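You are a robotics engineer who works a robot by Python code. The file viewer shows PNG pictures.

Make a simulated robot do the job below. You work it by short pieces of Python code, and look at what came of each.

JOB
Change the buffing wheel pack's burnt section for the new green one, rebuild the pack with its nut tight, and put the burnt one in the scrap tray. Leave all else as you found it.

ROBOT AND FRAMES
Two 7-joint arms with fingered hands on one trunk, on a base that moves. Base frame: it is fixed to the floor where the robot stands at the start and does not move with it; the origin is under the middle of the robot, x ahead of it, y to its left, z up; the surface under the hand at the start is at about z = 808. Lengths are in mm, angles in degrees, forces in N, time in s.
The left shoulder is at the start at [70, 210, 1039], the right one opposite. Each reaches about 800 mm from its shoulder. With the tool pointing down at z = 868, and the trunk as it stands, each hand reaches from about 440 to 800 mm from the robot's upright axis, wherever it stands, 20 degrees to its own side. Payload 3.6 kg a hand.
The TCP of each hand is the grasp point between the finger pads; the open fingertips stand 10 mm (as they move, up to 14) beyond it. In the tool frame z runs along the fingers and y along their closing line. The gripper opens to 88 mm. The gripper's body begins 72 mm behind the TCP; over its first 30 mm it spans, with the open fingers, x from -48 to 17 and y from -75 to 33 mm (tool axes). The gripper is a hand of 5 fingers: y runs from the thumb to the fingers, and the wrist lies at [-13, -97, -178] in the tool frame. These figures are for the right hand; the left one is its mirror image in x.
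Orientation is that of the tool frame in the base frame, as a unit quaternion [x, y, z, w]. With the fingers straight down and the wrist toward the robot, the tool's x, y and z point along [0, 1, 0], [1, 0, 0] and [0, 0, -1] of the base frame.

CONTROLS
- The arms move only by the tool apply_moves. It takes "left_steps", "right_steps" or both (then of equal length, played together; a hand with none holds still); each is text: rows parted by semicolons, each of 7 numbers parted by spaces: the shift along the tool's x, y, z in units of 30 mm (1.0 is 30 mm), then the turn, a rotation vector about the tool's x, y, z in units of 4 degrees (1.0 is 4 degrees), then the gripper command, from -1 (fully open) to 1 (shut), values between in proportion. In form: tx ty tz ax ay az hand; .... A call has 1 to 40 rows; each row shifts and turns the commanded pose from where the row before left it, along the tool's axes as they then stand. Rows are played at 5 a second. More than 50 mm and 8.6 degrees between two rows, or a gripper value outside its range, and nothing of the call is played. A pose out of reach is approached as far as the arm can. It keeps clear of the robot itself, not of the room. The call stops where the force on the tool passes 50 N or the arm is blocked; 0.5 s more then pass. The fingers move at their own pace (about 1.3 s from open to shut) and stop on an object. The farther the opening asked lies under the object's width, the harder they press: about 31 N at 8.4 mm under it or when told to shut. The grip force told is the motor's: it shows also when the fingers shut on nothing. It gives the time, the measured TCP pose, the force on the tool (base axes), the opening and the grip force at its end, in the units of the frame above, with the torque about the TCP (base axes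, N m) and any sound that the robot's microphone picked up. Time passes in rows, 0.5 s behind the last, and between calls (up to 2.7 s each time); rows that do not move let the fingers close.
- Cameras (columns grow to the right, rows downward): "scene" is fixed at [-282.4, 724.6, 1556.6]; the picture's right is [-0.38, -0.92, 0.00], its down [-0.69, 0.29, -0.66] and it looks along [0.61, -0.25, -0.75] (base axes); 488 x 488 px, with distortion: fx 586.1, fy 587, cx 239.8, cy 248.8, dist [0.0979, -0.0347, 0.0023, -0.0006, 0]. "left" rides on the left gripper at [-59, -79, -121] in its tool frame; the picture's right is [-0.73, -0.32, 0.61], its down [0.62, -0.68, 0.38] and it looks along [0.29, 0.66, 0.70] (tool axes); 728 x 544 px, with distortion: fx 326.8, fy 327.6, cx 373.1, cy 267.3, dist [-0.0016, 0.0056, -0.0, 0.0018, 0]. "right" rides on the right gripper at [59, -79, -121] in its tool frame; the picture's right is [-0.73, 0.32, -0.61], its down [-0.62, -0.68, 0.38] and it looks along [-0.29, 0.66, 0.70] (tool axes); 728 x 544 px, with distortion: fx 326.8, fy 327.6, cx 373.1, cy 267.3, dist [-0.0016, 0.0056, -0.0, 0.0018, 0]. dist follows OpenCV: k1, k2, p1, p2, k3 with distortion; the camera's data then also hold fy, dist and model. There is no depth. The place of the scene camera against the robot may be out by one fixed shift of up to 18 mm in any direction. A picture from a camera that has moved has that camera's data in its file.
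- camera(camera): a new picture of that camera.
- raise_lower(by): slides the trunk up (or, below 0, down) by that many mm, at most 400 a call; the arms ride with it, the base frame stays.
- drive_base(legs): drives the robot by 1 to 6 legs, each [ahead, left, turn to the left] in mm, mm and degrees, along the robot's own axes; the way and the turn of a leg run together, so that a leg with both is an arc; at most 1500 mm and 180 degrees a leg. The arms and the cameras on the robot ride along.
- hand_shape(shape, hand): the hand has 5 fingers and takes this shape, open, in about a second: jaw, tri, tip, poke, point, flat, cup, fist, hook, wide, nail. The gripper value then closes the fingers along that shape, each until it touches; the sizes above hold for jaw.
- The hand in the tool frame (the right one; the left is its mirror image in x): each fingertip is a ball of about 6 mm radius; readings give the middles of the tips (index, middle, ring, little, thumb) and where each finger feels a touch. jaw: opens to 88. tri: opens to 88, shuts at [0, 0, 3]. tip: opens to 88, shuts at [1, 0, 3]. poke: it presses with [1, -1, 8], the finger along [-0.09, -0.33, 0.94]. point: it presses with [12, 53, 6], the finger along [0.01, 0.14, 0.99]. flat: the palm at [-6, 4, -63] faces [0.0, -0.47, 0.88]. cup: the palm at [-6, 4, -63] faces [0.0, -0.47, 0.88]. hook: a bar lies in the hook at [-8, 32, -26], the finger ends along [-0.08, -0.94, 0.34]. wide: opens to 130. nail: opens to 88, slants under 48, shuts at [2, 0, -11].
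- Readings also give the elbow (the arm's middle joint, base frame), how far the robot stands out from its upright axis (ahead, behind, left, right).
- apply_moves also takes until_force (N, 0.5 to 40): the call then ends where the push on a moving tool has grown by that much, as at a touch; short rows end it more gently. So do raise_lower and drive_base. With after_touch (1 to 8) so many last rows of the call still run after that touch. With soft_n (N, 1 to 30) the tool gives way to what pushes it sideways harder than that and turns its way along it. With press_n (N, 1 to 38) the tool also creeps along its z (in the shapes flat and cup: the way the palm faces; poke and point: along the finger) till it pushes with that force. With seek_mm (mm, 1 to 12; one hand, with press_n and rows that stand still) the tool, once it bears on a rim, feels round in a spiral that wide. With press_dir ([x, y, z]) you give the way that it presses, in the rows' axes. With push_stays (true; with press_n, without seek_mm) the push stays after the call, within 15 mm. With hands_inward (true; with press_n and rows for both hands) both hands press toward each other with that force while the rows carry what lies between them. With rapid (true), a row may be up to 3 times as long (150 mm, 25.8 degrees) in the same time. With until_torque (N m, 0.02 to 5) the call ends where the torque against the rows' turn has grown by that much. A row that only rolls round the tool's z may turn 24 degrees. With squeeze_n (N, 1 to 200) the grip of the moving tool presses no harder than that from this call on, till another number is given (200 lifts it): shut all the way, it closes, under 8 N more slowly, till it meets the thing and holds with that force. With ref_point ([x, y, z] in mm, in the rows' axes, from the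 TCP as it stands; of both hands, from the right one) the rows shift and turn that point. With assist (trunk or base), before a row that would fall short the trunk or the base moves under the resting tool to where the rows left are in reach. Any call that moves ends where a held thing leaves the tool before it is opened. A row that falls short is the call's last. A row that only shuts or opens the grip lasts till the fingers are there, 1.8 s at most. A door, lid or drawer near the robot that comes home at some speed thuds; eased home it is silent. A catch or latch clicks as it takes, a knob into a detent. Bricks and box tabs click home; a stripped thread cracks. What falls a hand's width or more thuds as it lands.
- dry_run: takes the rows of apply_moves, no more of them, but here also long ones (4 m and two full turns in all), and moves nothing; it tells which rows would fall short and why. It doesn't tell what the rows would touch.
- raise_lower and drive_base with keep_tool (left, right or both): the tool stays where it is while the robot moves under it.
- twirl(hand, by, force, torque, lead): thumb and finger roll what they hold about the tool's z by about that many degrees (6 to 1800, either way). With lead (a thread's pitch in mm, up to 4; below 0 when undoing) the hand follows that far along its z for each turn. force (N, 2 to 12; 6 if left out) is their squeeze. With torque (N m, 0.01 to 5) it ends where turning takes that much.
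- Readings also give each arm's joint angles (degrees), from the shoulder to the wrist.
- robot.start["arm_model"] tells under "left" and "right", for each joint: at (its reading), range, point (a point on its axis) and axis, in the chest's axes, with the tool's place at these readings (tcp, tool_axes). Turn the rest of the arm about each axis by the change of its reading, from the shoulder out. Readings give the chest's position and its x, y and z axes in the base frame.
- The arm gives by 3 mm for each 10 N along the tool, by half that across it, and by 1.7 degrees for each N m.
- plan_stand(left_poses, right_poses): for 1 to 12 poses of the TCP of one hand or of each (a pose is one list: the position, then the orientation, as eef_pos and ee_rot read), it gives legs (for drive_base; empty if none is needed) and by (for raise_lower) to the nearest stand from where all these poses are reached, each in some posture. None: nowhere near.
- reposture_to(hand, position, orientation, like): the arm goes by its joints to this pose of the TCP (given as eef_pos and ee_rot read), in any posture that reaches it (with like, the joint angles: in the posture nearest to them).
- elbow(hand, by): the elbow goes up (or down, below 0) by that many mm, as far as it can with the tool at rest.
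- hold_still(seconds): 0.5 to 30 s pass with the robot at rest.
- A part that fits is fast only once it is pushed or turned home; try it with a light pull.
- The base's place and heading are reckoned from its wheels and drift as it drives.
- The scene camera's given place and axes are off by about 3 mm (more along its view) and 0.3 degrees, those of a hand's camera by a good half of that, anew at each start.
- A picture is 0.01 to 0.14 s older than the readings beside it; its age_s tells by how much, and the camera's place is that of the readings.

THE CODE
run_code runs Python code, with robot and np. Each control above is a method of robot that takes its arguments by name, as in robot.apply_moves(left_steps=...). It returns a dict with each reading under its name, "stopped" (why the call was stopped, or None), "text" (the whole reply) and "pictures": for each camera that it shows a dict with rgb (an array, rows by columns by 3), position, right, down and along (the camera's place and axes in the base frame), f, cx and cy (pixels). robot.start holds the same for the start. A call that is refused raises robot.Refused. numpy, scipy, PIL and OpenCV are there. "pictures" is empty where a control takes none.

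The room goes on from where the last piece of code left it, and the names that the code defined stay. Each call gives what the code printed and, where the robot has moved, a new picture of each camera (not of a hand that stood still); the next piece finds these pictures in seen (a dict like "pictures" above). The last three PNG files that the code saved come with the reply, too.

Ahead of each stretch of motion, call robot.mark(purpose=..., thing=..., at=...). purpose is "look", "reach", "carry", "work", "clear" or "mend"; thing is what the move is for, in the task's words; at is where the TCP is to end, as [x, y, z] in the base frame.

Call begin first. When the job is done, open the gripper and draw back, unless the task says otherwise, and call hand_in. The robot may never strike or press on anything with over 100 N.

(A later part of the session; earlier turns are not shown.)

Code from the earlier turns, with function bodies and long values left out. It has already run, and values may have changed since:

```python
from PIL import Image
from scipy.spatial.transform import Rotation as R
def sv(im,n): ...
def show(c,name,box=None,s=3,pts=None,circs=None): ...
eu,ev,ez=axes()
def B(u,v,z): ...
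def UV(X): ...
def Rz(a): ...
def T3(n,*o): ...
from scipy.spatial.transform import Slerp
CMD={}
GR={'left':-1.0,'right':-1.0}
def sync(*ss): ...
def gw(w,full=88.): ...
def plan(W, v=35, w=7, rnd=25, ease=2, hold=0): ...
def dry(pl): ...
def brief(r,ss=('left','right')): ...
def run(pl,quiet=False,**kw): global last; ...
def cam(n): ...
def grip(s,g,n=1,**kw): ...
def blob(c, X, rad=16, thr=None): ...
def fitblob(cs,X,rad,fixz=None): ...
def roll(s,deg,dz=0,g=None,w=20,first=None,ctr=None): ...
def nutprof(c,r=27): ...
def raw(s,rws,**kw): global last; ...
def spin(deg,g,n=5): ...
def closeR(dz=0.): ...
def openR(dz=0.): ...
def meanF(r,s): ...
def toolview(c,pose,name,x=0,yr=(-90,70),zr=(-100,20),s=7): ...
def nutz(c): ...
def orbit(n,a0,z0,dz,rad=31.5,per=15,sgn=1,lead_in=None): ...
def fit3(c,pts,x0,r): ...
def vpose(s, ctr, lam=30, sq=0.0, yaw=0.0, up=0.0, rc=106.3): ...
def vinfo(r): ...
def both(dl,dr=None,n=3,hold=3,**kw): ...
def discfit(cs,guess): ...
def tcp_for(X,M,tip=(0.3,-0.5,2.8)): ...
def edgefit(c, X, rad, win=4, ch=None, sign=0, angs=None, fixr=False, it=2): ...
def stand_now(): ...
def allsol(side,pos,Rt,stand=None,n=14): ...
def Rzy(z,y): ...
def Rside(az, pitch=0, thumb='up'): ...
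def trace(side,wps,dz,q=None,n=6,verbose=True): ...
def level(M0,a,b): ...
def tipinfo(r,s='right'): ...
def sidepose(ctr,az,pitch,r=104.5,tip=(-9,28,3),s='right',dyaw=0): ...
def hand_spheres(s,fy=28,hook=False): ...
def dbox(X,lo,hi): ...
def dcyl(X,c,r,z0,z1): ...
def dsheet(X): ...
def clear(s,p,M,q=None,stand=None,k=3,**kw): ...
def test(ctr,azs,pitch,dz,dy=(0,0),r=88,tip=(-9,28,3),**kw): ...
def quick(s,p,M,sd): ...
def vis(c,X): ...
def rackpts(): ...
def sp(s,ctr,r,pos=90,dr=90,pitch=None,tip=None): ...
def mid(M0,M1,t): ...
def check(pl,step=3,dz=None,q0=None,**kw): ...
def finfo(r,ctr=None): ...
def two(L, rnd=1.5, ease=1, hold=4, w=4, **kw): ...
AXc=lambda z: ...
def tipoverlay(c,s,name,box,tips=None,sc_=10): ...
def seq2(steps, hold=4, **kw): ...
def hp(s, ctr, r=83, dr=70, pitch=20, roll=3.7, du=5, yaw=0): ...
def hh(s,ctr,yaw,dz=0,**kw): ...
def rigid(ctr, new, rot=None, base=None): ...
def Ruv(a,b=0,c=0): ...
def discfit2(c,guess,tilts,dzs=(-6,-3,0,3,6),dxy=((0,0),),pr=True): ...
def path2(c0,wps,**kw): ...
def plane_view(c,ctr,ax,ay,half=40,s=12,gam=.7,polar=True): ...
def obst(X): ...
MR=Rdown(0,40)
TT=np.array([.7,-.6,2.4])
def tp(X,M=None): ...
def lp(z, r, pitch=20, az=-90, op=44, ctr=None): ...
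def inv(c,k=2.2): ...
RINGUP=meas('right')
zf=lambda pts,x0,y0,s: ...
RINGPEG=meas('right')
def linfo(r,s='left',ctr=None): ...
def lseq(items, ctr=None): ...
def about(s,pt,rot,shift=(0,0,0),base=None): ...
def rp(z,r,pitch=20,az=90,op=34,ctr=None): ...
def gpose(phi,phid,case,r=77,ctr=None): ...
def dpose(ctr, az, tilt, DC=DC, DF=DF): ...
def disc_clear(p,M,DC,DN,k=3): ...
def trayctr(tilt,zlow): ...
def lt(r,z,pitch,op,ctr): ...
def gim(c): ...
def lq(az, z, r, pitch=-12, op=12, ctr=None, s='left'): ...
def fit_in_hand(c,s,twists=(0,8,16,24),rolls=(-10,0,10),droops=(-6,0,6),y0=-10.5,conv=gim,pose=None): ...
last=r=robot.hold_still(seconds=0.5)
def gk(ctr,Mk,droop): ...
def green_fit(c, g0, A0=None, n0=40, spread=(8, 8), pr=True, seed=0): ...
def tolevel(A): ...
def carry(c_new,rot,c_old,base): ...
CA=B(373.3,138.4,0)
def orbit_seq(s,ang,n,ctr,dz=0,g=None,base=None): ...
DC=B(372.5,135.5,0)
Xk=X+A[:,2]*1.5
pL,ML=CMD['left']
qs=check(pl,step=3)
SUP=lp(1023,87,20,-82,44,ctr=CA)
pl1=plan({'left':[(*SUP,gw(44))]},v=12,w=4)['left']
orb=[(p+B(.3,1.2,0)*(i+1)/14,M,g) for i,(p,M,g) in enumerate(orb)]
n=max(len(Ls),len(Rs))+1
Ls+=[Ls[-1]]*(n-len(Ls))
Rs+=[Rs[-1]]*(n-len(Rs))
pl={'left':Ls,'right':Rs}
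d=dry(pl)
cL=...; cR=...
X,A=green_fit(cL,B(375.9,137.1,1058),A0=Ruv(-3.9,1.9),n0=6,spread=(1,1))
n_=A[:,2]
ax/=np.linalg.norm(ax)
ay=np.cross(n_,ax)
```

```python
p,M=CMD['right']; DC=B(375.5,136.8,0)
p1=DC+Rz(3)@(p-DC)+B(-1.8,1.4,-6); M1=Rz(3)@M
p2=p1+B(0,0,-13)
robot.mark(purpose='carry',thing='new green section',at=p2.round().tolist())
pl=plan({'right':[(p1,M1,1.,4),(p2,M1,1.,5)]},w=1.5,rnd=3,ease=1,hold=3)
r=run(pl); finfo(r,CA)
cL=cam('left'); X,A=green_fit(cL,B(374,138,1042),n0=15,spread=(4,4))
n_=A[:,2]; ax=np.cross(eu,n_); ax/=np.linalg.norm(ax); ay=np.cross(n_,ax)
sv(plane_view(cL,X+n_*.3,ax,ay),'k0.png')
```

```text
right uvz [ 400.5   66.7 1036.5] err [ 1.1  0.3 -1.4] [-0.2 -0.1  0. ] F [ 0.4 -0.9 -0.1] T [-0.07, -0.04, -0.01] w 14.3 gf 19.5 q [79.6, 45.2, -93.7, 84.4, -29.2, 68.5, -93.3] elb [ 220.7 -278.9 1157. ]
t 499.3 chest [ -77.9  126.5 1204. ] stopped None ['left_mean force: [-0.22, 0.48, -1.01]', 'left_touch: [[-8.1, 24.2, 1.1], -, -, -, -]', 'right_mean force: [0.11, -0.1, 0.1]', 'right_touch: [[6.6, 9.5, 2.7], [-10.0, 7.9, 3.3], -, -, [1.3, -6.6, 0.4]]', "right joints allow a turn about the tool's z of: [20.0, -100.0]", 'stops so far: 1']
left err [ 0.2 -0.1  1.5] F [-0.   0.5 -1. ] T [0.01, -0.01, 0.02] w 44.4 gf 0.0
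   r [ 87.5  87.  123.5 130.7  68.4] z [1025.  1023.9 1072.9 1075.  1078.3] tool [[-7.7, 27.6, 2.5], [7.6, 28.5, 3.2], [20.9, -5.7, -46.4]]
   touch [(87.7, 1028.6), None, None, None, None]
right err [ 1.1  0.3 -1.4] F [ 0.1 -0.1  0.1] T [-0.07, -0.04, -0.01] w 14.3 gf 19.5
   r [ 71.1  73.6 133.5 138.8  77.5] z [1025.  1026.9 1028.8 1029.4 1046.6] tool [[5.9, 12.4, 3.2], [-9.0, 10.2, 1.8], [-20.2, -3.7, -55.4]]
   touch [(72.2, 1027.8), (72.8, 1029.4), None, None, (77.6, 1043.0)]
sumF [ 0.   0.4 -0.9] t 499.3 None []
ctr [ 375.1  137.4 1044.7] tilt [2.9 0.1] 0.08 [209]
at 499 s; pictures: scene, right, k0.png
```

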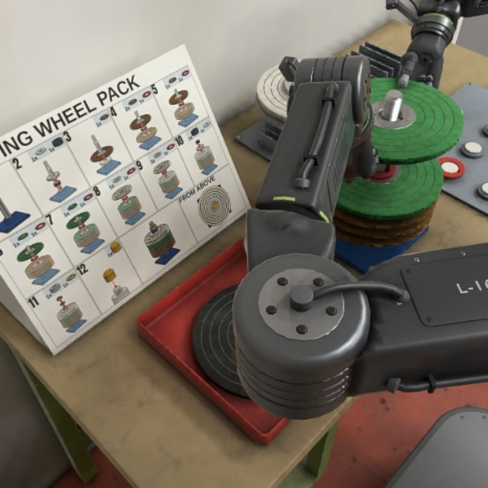

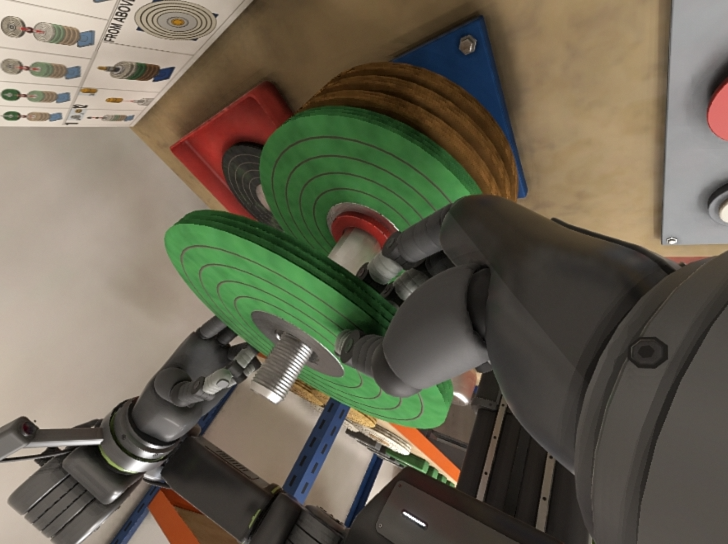

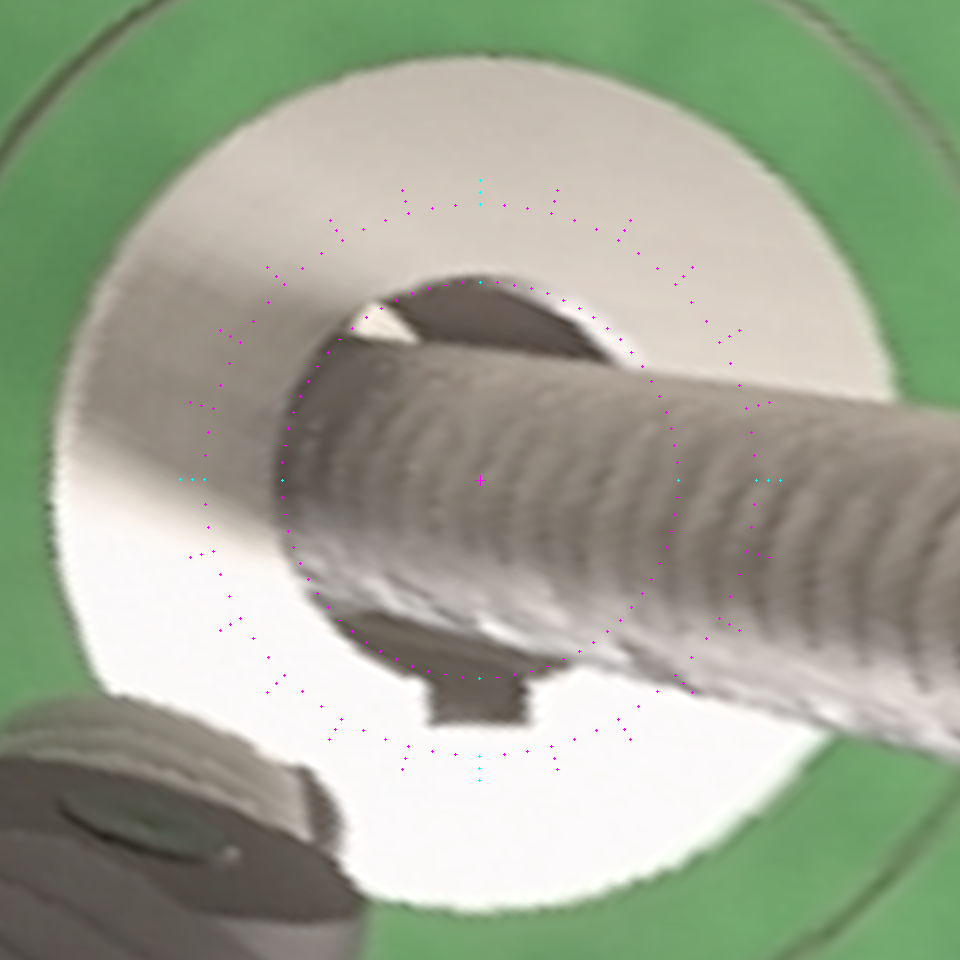

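```python
c0=B(374.8,137.4,1037)
Q=Ruv(0,-3.2)
pR,MRr=carry(c0+B(-1.0,.3,-1),Q,c0,CMD['right']); pLn=CMD['left'][0]+B(-1,0,-2)
W={'left':[(pLn,CMD['left'][1],None,3),(pLn+B(0,0,-9),CMD['left'][1],None,3)],'right':[(pR,MRr,None,3),(pR+B(0,0,-9),MRr,None,3)]}
robot.mark(purpose='carry',thing='new green section',at=(pR+B(0,0,-9)).round().tolist())
r=run(plan(W,w=1.5,rnd=1,ease=1,hold=3),quiet=True); finfo(r,CA)
cL=cam('left'); X,A=green_fit(cL,B(374,138,1034),n0=15,spread=(4,4))
n_=A[:,2]; ax=np.cross(eu,n_); ax/=np.linalg.norm(ax); ay=np.cross(n_,ax)
sv(plane_view(cL,X+n_*.3,ax,ay),'k0.png')
```

```text
left err [-0.5  0.5  3.3] F [-0.2 -0.1 -0.4] T [-0.02, 0.04, -0.01] w 44.2 gf 0.0
   r [ 87.3  88.  124.6 131.8  69.2] z [1015.8 1014.7 1063.7 1065.8 1069.1] tool [[-6.9, 27.3, 3.2], [7.6, 28.5, 3.2], [20.9, -5.7, -46.4]]
right err [-0.7  0.1 -0.6] F [-0.3 -0.2 -0.5] T [-0.07, -0.06, -0.06] w 14.2 gf 20.1
   r [ 70.   72.9 132.8 138.2  76.3] z [1017.4 1018.5 1020.9 1020.9 1038.9] tool [[5.9, 12.4, 3.2], [-9.0, 10.2, 1.8], [-20.2, -3.7, -55.4]]
   touch [(70.4, 1020.9), (70.9, 1020.9), None, None, (77.3, 1034.5)]
sumF [-0.5 -0.3 -0.9] t 501.2 None []
ctr [ 374.1  138.8 1036.2] tilt [-0.6 -0.1] 0.09 [185]
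at 501 s; pictures: scene, right, left, k0.png
```

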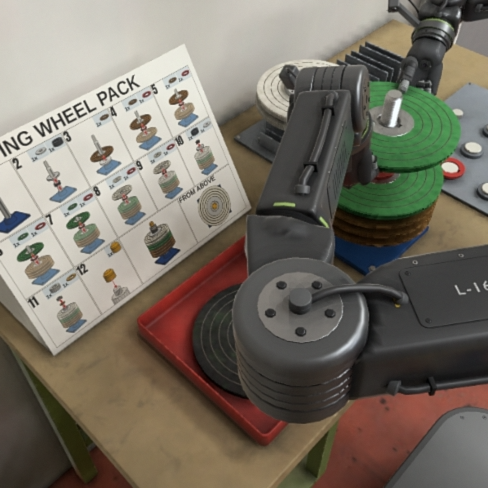

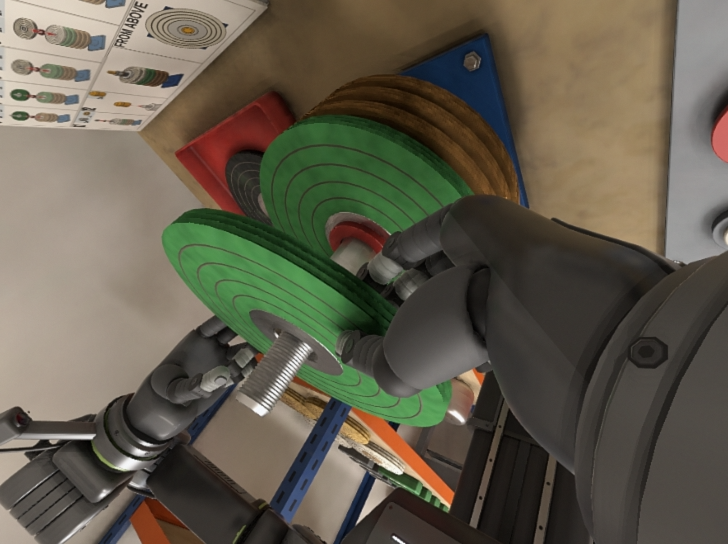

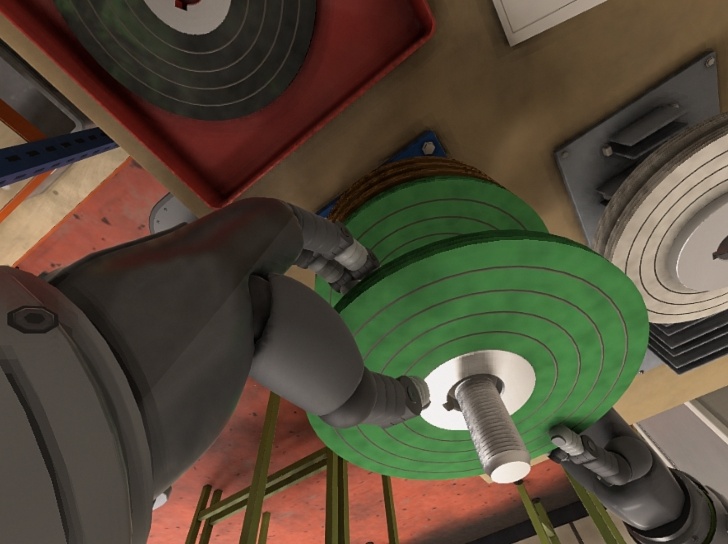

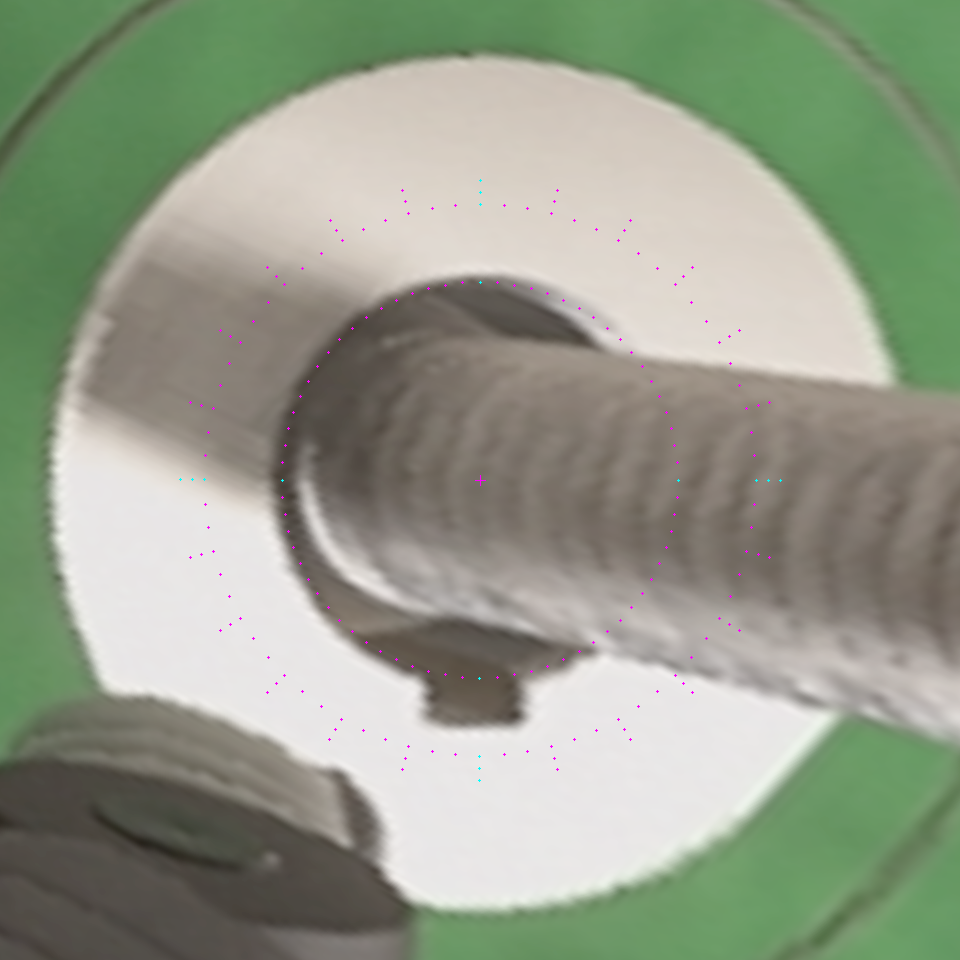

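```python
c0=B(373.8,138.3,1028)
pR,MRr=carry(c0+B(0,0,-2),Rz(.8),c0,CMD['right']); pLn=CMD['left'][0]+B(0,0,-2)
W={'left':[(pLn,CMD['left'][1],None,3),(pLn+B(0,0,-12),CMD['left'][1],None,3)],'right':[(pR,MRr,None,3),(pR+B(0,0,-12),MRr,None,3)]}
robot.mark(purpose='carry',thing='new green section',at=(pR+B(0,0,-12)).round().tolist())
r=run(plan(W,w=1.5,rnd=1,ease=1,hold=3),quiet=True); finfo(r,CA)
cL=cam('left'); X,A=green_fit(cL,B(374,138,1023),n0=15,spread=(4,4))
n_=A[:,2]; ax=np.cross(eu,n_); ax/=np.linalg.norm(ax); ay=np.cross(n_,ax)
sv(plane_view(cL,X+n_*.3,ax,ay),'k0.png')
```

```text
left err [-0.9 -1.   2.1] F [-0.1  0.4 -0.3] T [0.01, -0.0, 0.02] w 44.2 gf 0.1
   r [ 86.   86.7 123.4 130.7  67.8] z [1000.6  999.5 1048.5 1050.6 1053.9] tool [[-6.9, 27.3, 3.2], [7.6, 28.5, 3.2], [20.9, -5.7, -46.4]]
right err [ 0.3  0.9 -2.3] F [-0.1 -0.2 -0. ] T [-0.09, -0.04, -0.06] w 14.2 gf 19.7
   r [ 69.8  71.7 132.3 137.7  75.9] z [1001.7 1001.  1005.4 1005.4 1022.8] tool [[5.9, 12.4, 3.2], [-8.7, 12.2, 2.1], [-20.2, -3.7, -55.4]]
   touch [(71.2, 1004.9), (70.8, 1004.3), None, None, (76.1, 1019.4)]
sumF [-0.2  0.2 -0.3] t 503.1 None []
ctr [ 374.2  139.6 1021.1] tilt [-2.  -0.7] 0.08 [173]
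at 503 s; pictures: scene, right, left, k0.png
```

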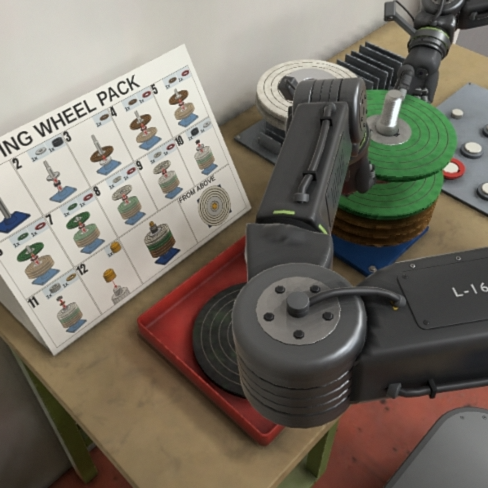

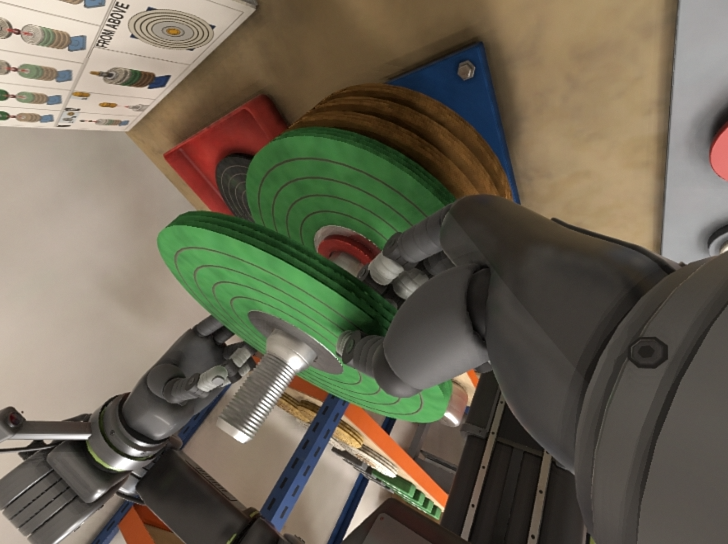

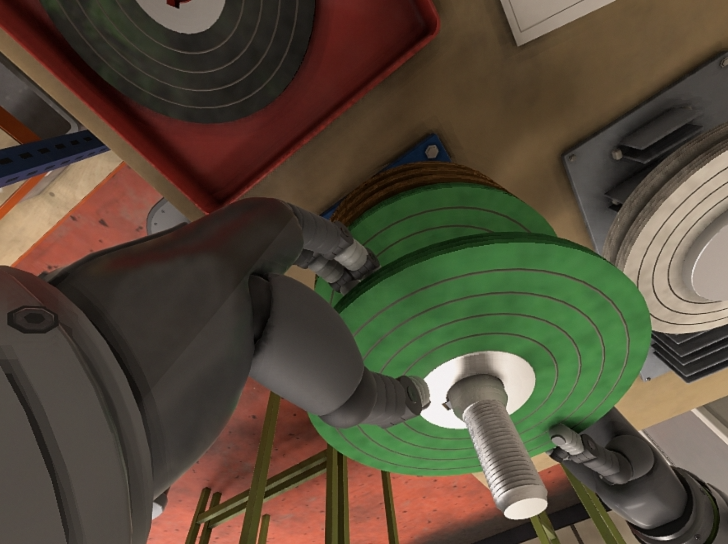

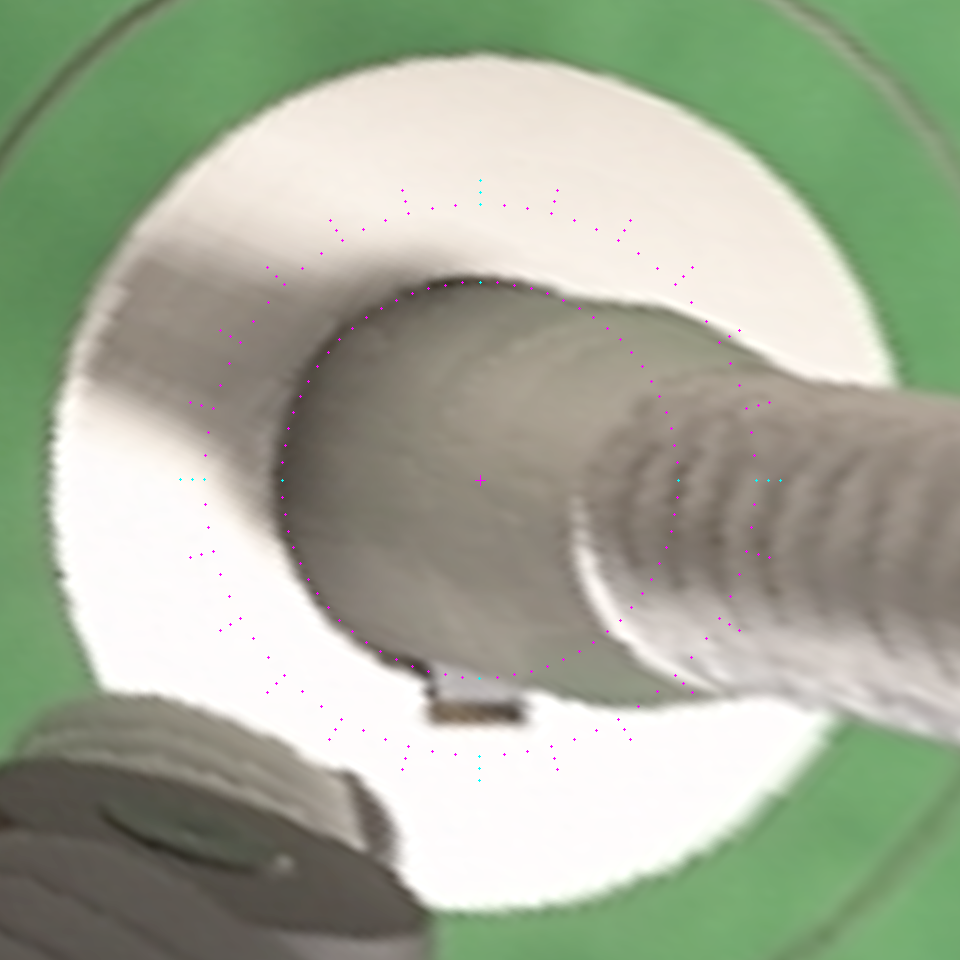

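```python
pR,MRr=CMD['right']
tipR=pR+MRr@np.array([-1,12,2.7]); print(UV(tipR), UV(CMD['left'][0]+CMD['left'][1]@np.array([0,28,3])))
zL0=(CMD['left'][0]+CMD['left'][1]@np.array([0,28,3]))[2]
Ls=[];Rs=[]
N=12
az0=111.8
for i in range(1,N+1):
    f=(1-np.cos(np.pi*i/N))/2*.6+.4*i/N
    op=min(34,14+7*i); z=1000-14*f
    Rs.append((*rp(z+1.5,72+(90-72)*f,-12+32*f,az0+(98-az0)*f,op,ctr=CA),gw(op)))
    Ls.append((*lp(z-2.5,87+3*f,20,-82,44,ctr=CA),gw(44)))
print(UV(Rs[0][0]),UV(pR),np.degrees(R.from_matrix(Rs[0][1]@MRr.T).as_rotvec()),UV(Ls[0][0]),UV(CMD['left'][0]))
K=7
for i in range(1,K+1):
    f=(1-np.cos(np.pi*i/K))/2*.5+.5*i/K; z=986-27*f
    Rs.append((*rp(z+1.5,90+2*f,20,98,34,ctr=CA),gw(34))); Ls.append((*lp(z-2.5,90+2*f,20,-82,44,ctr=CA),gw(44)))
Ls+=[Ls[-1]]*2; Rs+=[Rs[-1]]*2
pl={'left':Ls,'right':Rs}; dry(pl); check(pl,step=3);
```

```text
[ 397.1   71.4 1004. ] [360.2 224.6 998. ]
[ 401.8   65.  1016.6] [ 399.3   67.1 1015.3] [-2.2  2.  -1.6] [ 362.1  218.  1024.2] [ 361.1  217.9 1025.3]
{'left': 21, 'right': 21} every row is in reach
left fingertips at the last pose, as now bent (base frame): [[247.0, 356.0, 959.0], [235.0, 349.0, 959.0], [205.0, 372.0, 1008.0], [194.0, 370.0, 1009.0], [250.0, 336.0, 1013.0]]
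right fingertips at the last pose, as now bent (base frame): [[342.0, 202.0, 970.0], [329.0, 193.0, 970.0], [343.0, 145.0, 1005.0], [336.0, 137.0, 1007.0], [333.0, 203.0, 991.0]]
l [ 362  218 1022] (20, [107, 58, -117, 122, 108, -45, 151]) [('pack', 'little', 45), ('spindle', 'thumb', 48), ('tray', 'mid', 162)]
l [ 362  219 1018] (20, [105, 59, -115, 122, 106, -46, 151]) [('pack', 'little', 41), ('spindle', 'thumb', 49), ('tray', 'mid', 158)]
l [ 362  220 1013] (20, [105, 59, -115, 122, 106, -45, 151]) [('pack', 'little', 37), ('spindle', 'thumb', 50), ('tray', 'mid', 153)]
l [ 362  221 1011] (21, [104, 59, -115, 122, 106, -45, 151]) [('pack', 'little', 35), ('spindle', 'thumb', 50), ('tray', 'mid', 151)]
l [ 362  222 1000] (21, [101, 59, -114, 121, 104, -45, 151]) [('pack', 'little', 25), ('spindle', 'thumb', 51), ('tray', 'mid', 140)]
l [361 223 986] (21, [98, 59, -113, 121, 102, -44, 151]) [('pack', 'little', 15), ('spindle', 'thumb', 52), ('tray', 'mid', 126)]
l [361 223 984] (21, [98, 59, -113, 121, 101, -44, 151]) [('pack', 'little', 13), ('spindle', 'thumb', 52), ('tray', 'mid', 124)]
l [361 223 984] (21, [98, 59, -113, 121, 101, -44, 151]) [('pack', 'little', 13), ('spindle', 'thumb', 52), ('tray', 'mid', 124)]
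r [ 400   62 1021] (19, [93, 44, -113, 88, -21, 60, -98]) [('pack', 'mid', 25), ('spindle', 'thumb', 57), ('stack', 'knuckle', 101)]
r [ 394   59 1018] (24, [95, 48, -111, 96, -37, 54, -82]) [('pack', 'mid', 29), ('spindle', 'thumb', 53), ('stack', 'mid', 112)]
r [ 389   56 1013] (28, [99, 49, -112, 103, -51, 52, -65]) [('pack', 'mid', 33), ('spindle', 'thumb', 50), ('stack', 'mid', 119)]
r [ 385   54 1010] (28, [101, 49, -112, 107, -60, 52, -54]) [('pack', 'little', 33), ('spindle', 'thumb', 48), ('stack', 'mid', 124)]
r [385  53 999] (29, [100, 49, -112, 107, -60, 51, -55]) [('pack', 'little', 23), ('spindle', 'thumb', 49), ('stack', 'mid', 118)]
r [385  52 986] (29, [97, 49, -111, 106, -62, 51, -55]) [('pack', 'little', 13), ('spindle', 'thumb', 50), ('stack', 'mid', 113)]
r [385  52 983] (29, [97, 49, -111, 106, -62, 51, -55]) [('pack', 'little', 11), ('spindle', 'thumb', 50), ('stack', 'mid', 112)]
r [385  52 983] (30, [97, 49, -111, 106, -62, 51, -55]) [('pack', 'little', 11), ('spindle', 'thumb', 50), ('stack', 'mid', 112)]
at 503 s; pictures: scene
```

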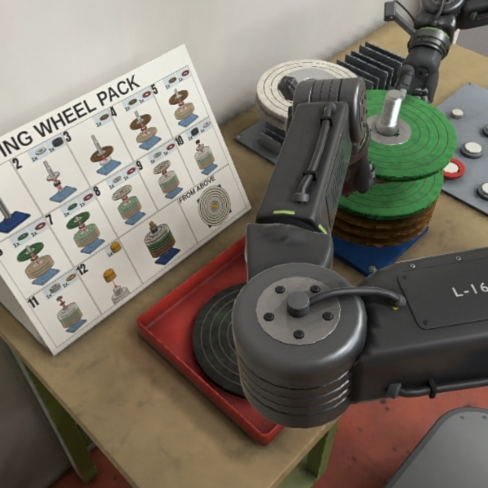

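```python
Ls=[(*CMD['left'],gw(44))];Rs=[(*CMD['right'],gw(20))]
for i in range(1,N+1):
    f=(1-np.cos(np.pi*i/N))/2*.6+.4*i/N
    op=min(34,20+3.5*i); z=1000-14*f
    Rs.append((*rp(z+1.0,72+(90-72)*f,-12+32*f,az0+(98-az0)*f,op,ctr=CA),gw(34)))
    Ls.append((*lp(z-2.5,87+3*f,20,-82,44,ctr=CA),gw(44)))
for i in range(1,K+1):
    f=(1-np.cos(np.pi*i/K))/2*.5+.5*i/K; z=986-27*f
    Rs.append((*rp(z+1.0,90+2*f,20,98,34,ctr=CA),gw(34))); Ls.append((*lp(z-2.5,90+2*f,20,-82,44,ctr=CA),gw(44)))
Ls+=[Ls[-1]]*2; Rs+=[Rs[-1]]*2
robot.mark(purpose='carry',thing='new green section',at=Rs[-1][0].round().tolist())
r=run({'left':Ls,'right':Rs},quiet=True); finfo(r,CA)
cL=cam('left'); cR=cam('right')
for c in (cL,cR): X,A=green_fit(c,B(374,138,980),n0=20,spread=(8,4))
```

```text
left err [-1.2  0.1  2.4] F [ 0.4  0.1 -1.3] T [-0.01, -0.03, -0.01] w 43.9 gf 0.1
   r [ 92.   91.4 129.1 136.3  73.8] z [ 959.4  957.4 1007.3 1009.4 1012.7] tool [[-6.9, 27.3, 3.2], [7.1, 29.0, 4.6], [20.9, -5.7, -46.4]]
   touch [(91.8, 964.9), (91.9, 962.8), None, None, None]
right err [-0.5  1.  -1.2] F [ 0.1  0.9 -1.4] T [0.02, 0.01, -0.03] w 34.3 gf 0.1
   r [ 91.6  91.3 129.7 136.   75.9] z [ 958.9  958.9 1002.7 1005.5 1002. ] tool [[7.9, 23.0, 2.6], [-7.0, 22.9, 2.9], [-20.5, -5.7, -46.9]]
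   touch [(90.9, 964.2), (91.3, 964.2), None, None, None]
sumF [ 0.5  1.1 -2.7] t 508.1 None []
ctr [374.7 137.8 979.5] tilt [-1.6 -0.2] 0.08 [177]
ctr [373.2 138.3 976.5] tilt [-1.6 -0.1] 0.08 [207]
at 508 s; pictures: scene, right, left
```

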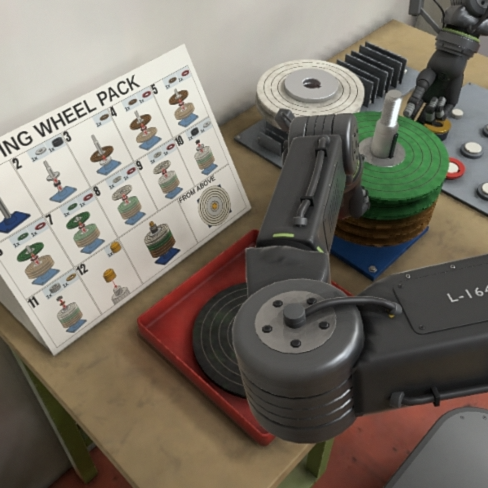

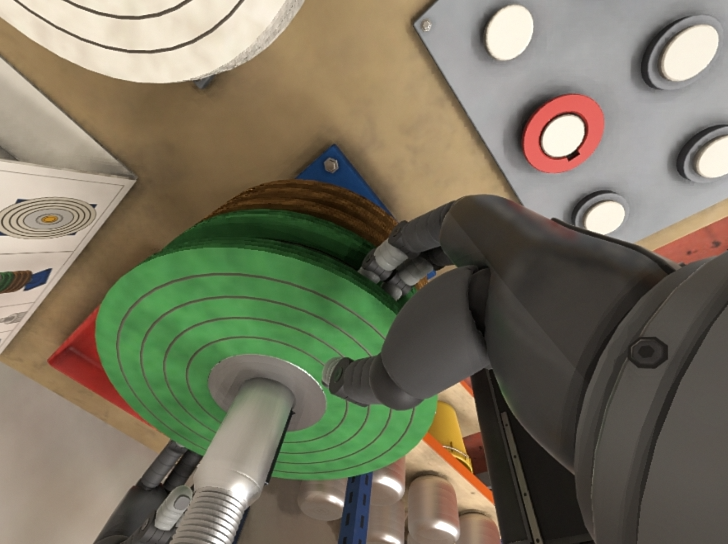

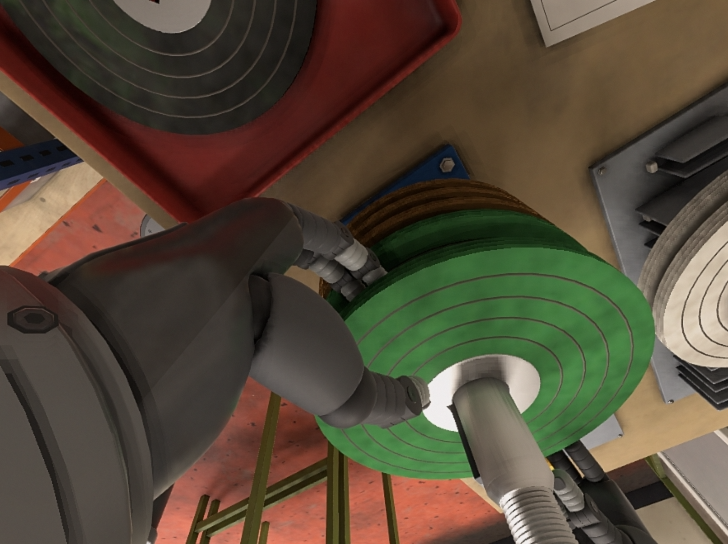

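```python
Ls=[];Rs=[]
for z,r_ in ((957.5,92),(955,93),(952.5,94),(951.5,96),(951.5,98),(951.5,100),(951.5,102),(951.5,104),(951.5,107),(952,112),(954,120),(957,128),(958,131)):
    Rs.append((*rp(z+1.0,r_,20,98,34,ctr=CA),gw(34))); Ls.append((*lp(z-2.2,r_+.5,20,-82,44,ctr=CA),gw(44)))
robot.mark(purpose='carry',thing='new green section',at=Rs[-1][0].round().tolist())
r=run({'left':Ls,'right':Rs},quiet=True); finfo(r,CA)
cL=cam('left'); cR=cam('right')
for c in (cL,cR): X,A=green_fit(c,B(374,138,964),n0=20,spread=(6,3))
```

```text
left err [-2.9 -0.3  1.6] F [-0.2 -0.  -0.4] T [0.02, 0.03, -0.03] w 43.9 gf 0.0
   r [131.6 132.3 168.2 175.1 113.2] z [ 958.7  958.8 1005.8 1007.9 1011.2] tool [[-7.1, 26.7, 2.6], [7.2, 26.8, 2.2], [20.9, -5.7, -46.4]]
right err [ 0.5  0.1 -0.5] F [-0.5  0.2 -0.4] T [0.03, 0.01, 0.0] w 35.1 gf 0.0
   r [131.9 131.1 169.3 175.1 116. ] z [ 959.   957.  1002.4 1005.2 1001.7] tool [[7.0, 22.8, 2.1], [-8.2, 24.3, 3.5], [-20.5, -5.7, -46.9]]
sumF [-0.7  0.2 -0.8] t 511.3 None []
ctr [374.8 138.9 966.2] tilt [-0.  0.] 0.08 [182]
ctr [374.1 139.  962.2] tilt [-0.1  0.1] 0.07 [220]
at 511 s; pictures: scene, right, left
```

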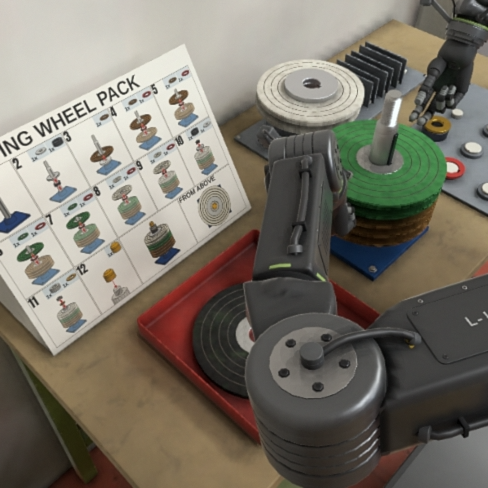

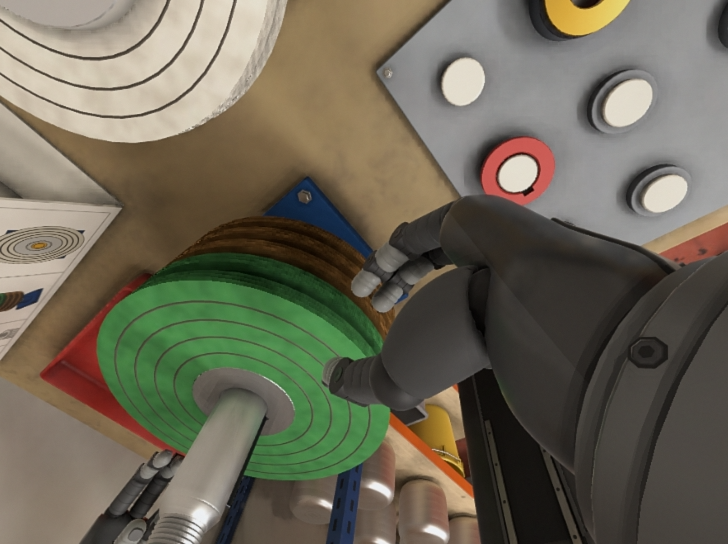

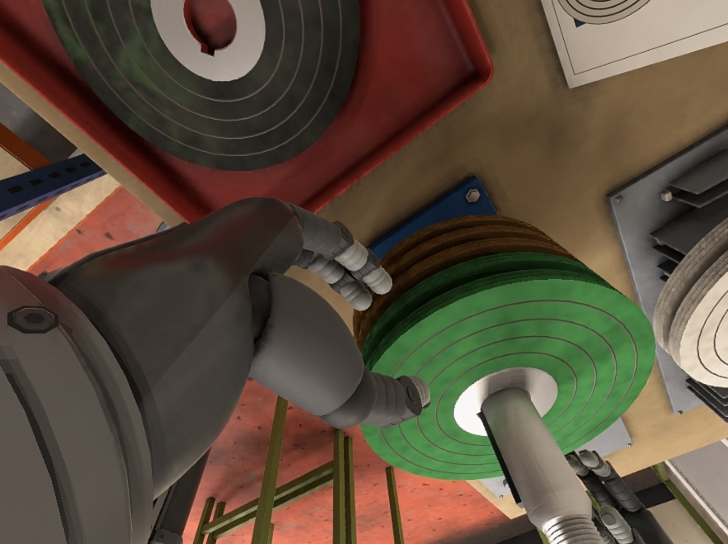

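```python
PACKTOP=966; GREENIN=True
for n in ('RINGPEG','RING1','RINGUP','SPPEG','SP0','SPUP','NUTRACK','CAPPEG','CAP0'):
    v=globals()[n]
    try: print(n,UV(v[0]),UV(v[1].T).round(2).tolist(),[type(x) for x in v[2:]])
    except Exception as e: print(n,v)
print(TT,UV(MR.T).round(2).tolist())
for n in ('RP1','R44','RP2'):
    v=globals()[n]; print(n,type(v),list(v.keys()) if isinstance(v,dict) else v)
show(cR,'r.png',box=(470,125,570,215),s=10)
```

```text
RINGPEG [350.1 -90.4 817.5] [[0.0, 0.77, 0.64], [1.0, 0.0, -0.0], [-0.01, 0.64, -0.77]] []
RING1 [372.8 137.  997.5] [[-0.0, 0.76, 0.64], [1.0, 0.0, 0.0], [0.0, 0.64, -0.76]] []
RINGUP [ 372.3  135.1 1098.7] [[-0.0, 0.76, 0.64], [1.0, 0.0, 0.0], [0.0, 0.64, -0.76]] []
SPPEG [ 431.9 -173.2  825. ] [[-0.17, 0.97, 0.17], [0.98, 0.18, -0.0], [-0.03, 0.17, -0.99]] []
SP0 [ 373.9  133.7 1029.6] [[-0.17, 0.97, 0.18], [0.98, 0.18, -0.01], [-0.04, 0.17, -0.98]] []
SPUP [ 373.7  136.2 1107.3] [[-0.17, 0.97, 0.18], [0.98, 0.18, -0.01], [-0.04, 0.17, -0.98]] []
NUTRACK [608.9  12.6 882.3] [[-0.0, 1.0, -0.0], [1.0, 0.0, -0.0], [-0.0, -0.0, -1.0]] []
CAPPEG [ 347.1 -335.4  819.6] [[-0.09, 1.0, 0.0], [1.0, 0.09, 0.0], [0.0, 0.0, -1.0]] []
CAP0 [ 371.4  136.4 1076.3] [[-0.26, 0.97, -0.0], [0.97, 0.26, -0.0], [0.0, -0.0, -1.0]] []
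[ 0.7 -0.6  2.4] [[0.0, 0.77, 0.64], [1.0, 0.0, 0.0], [0.0, 0.64, -0.77]]
RP1 <class 'dict'> ['position', 'right', 'down', 'along', 'f', 'cx', 'cy', 'fy', 'dist', 'model', 'age_s', 'rgb']
R44 <class 'dict'> ['position', 'right', 'down', 'along', 'f', 'cx', 'cy', 'fy', 'dist', 'model', 'age_s', 'rgb']
RP2 <class 'dict'> ['position', 'right', 'down', 'along', 'f', 'cx', 'cy', 'fy', 'dist', 'model', 'age_s', 'rgb']
at 511 s; pictures: r.png
```

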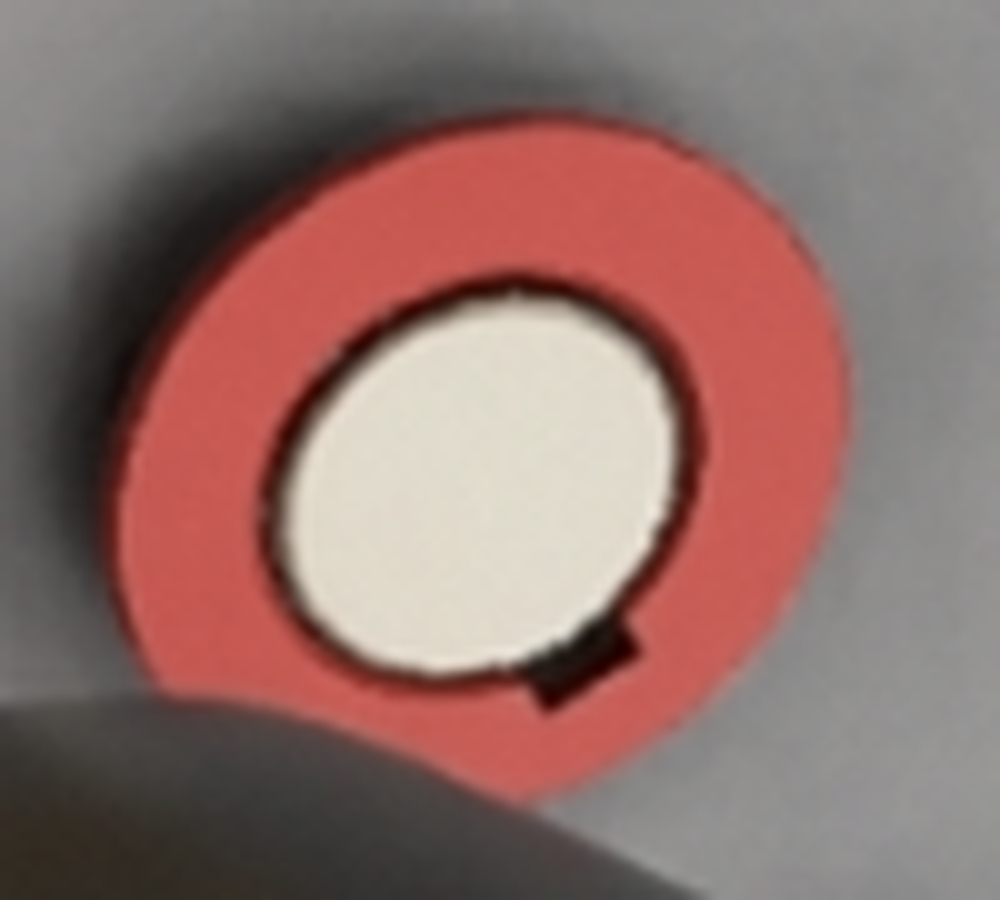

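```python
GREENIN=False   # this flag meant the green section standing in the rack
for n in ('RP1','R44','RP2'): print(n,UV(globals()[n]['position']))
im=np.hstack([globals()[n]['rgb'][140:400,230:500] for n in ('RP1','R44','RP2')]); sv(np.array(Image.fromarray(im).resize((im.shape[1]*2,im.shape[0]*2),Image.LANCZOS)),'ref.png')
for z in (816,818,820): print(edgefit(cR,B(349,-88,z),28,ch='red',sign=-1))
e=edgefit(cR,B(349,-88,818),28,ch='red',sign=-1)
sv(plane_view(cR,B(*e[:3]),-ev,eu),'k.png')
print(allsol('right',*RINGPEG)); print(allsol('right',*RINGUP)); print(allsol('right',tp(B(373,137,969)),MR))
print(last['right_joint angles'])
```

```text
RP1 [ 294.3  103.3 1128.8]
R44 [ 293.2  102.9 1230.5]
RP2 [ 271.5 -122.3  949.5]
[349.4 -88.7 816.   28.4   0.1  72. ]
[350.2 -88.5 818.   28.2   0.1  72. ]
[351.  -88.4 820.   28.    0.1  72. ]
[(34, [25, 71, -65, 109, 51, -10, 62]), (34, [17, 69, -56, 109, -123, 13, -127])]
[(13, [109, 43, -106, 131, -130, 48, -57]), (13, [109, 43, -107, 131, 50, -47, 123])]
[(17, [80, 43, -102, 126, 25, -49, 122]), (12, [56, 42, -76, 126, -151, 57, -78])]
[95.1, 54.2, -109.8, 104.1, -60.9, 54.4, -62.0]
at 511 s; pictures: ref.png, k.png
```

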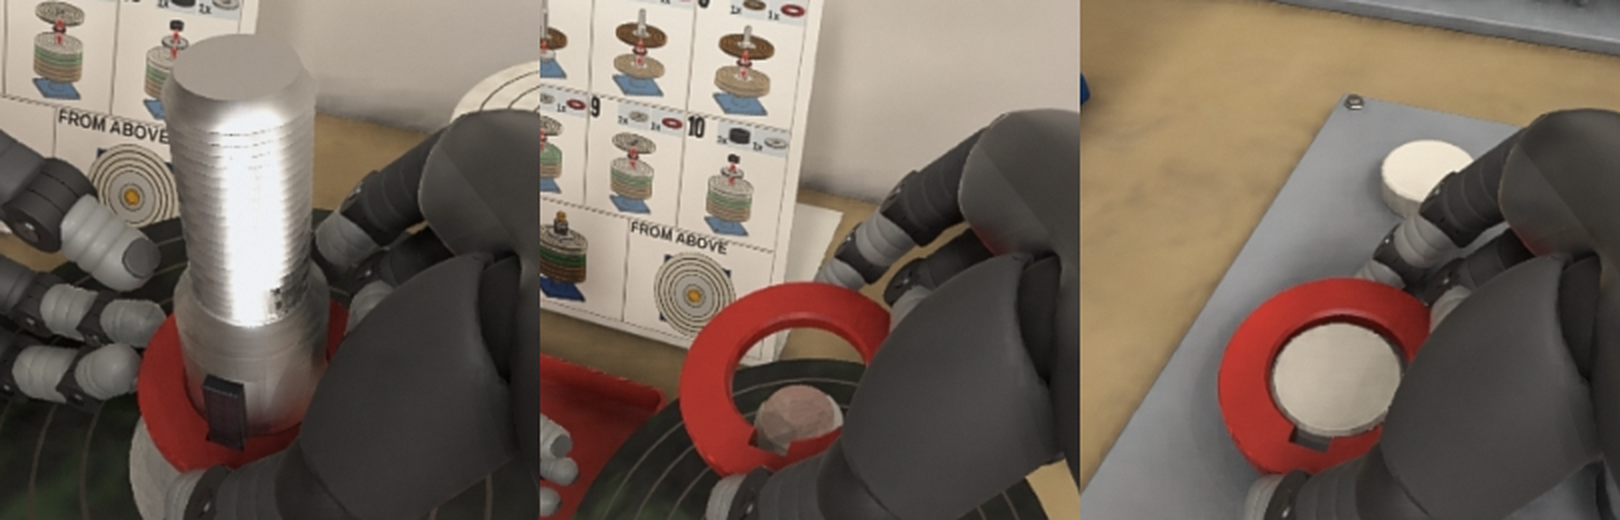

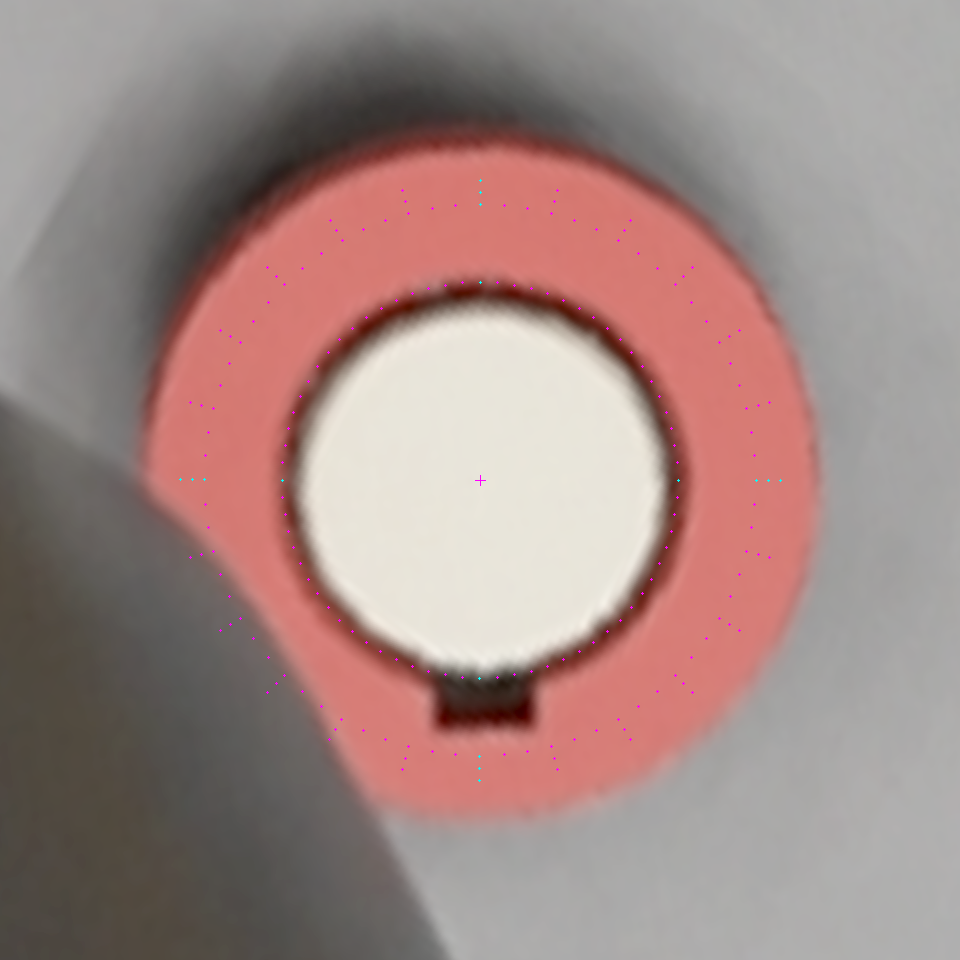

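```python
PRE=(RINGPEG[0]+B(0,-8,45),MR)
p,M=CMD['right']
Mm=Slerp([0,1],R.from_matrix(np.array([M,MR])))(.5).as_matrix()
pl=plan({'right':[(B(368,-62,940),Mm,gw(66)),(*PRE,gw(66))]},v=30,w=8,rnd=40)
dry(pl); check(pl,step=2);
```

```text
{'right': 14} every row is in reach
right fingertips at the last pose, as now bent (base frame): [[380.0, 62.0, 864.0], [385.0, 52.0, 854.0], [374.0, 2.0, 883.0], [377.0, -8.0, 882.0], [340.0, 39.0, 860.0]]
r [387   1 975] (28, [95, 56, -111, 106, -66, 53, -66]) [('pack', 'thumb', 34), ('spindle', 'thumb', 100), ('stack', 'mid', 111)]
r [379 -24 961] (30, [92, 62, -108, 111, -78, 49, -73]) [('pack', 'thumb', 44), ('pegs', 'little', 109), ('stack', 'mid', 115)]
r [372 -48 945] (28, [84, 68, -103, 116, -90, 45, -81]) [('pack', 'thumb', 67), ('pegs', 'little', 93), ('bench', 'little', 108)]
r [365 -66 926] (25, [73, 73, -95, 118, -102, 39, -91]) [('pegs', 'little', 75), ('pack', 'thumb', 88), ('bench', 'little', 90)]
r [359 -80 901] (24, [56, 76, -84, 119, -113, 30, -100]) [('pegs', 'little', 55), ('bench', 'little', 70), ('pack', 'thumb', 106)]
r [353 -92 875] (25, [21, 75, -52, 117, -119, 23, -118]) [('pegs', 'little', 35), ('bench', 'little', 50), ('pack', 'thumb', 123)]
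r [350 -98 862] (27, [19, 75, -54, 115, -120, 15, -125]) [('pegs', 'little', 26), ('bench', 'little', 41), ('pack', 'thumb', 132)]
r [350 -98 862] (28, [19, 75, -54, 115, -120, 15, -125]) [('pegs', 'little', 26), ('bench', 'little', 41), ('pack', 'thumb', 132)]
at 511 s; pictures: scene
```

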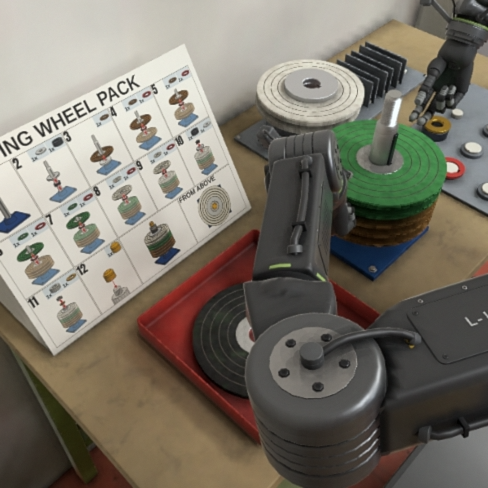

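```python
robot.mark(purpose='reach',thing='red spacer ring',at=RINGPEG[0].round().tolist())
r=run(pl)
last=robot.hand_shape(shape='tip',hand='right'); GR['right']=-1.; sync('right')
brief(last,['right']); tipinfo(last)
cR=cam('right')
for z in (817,819): print(edgefit(cR,B(349,-88,z),28,ch='red',sign=-1,angs=range(20,200,5)))
```

```text
right uvz [352.3 -98.9 862.2] err [ 2.1 -0.5 -0.3] [ 0.   0.1 -0. ] F [ 0.2  0.5 -0.1] T [0.01, -0.02, -0.03] w 64.7 gf 0.1 q [60.4, 77.6, -101.2, 115.2, -155.6, 7.0, -82.8] elb [  67.6 -377.9 1159. ]
t 514.6 chest [ -80.   126.8 1210.1] stopped None ["right joints allow a turn about the tool's z of: [180.0, -110.0]", 'stops so far: 1']
right uvz [352.4 -98.9 862.2] err [0. 0. 0.] [0. 0. 0.] F [-0.5 -0.9  0.1] T [0.03, 0.01, 0.01] w 88.1 gf 0.1 q [60.3, 77.6, -101.1, 115.2, -155.6, 7.1, -82.8] elb [  67.6 -377.9 1159. ]
t 515.5 chest [ -80.   126.8 1210.1] stopped None ['stops so far: 1']
tips [[-0.3, 49.0, 2.0], [-7.2, -3.0, -37.4], [-20.5, -5.7, -46.9], [0.6, -50.6, 1.4]] touch None
 uvz [[401.3, -97.9, 860.4], [349.4, -128.5, 886.2], [346.7, -144.8, 884.9], [301.8, -97.6, 861.6]]
[352.5 -87.1 817.   29.    0.1  36. ]
[351.6 -88.1 819.   29.1   0.1  36. ]
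at 515 s; pictures: scene, right
```

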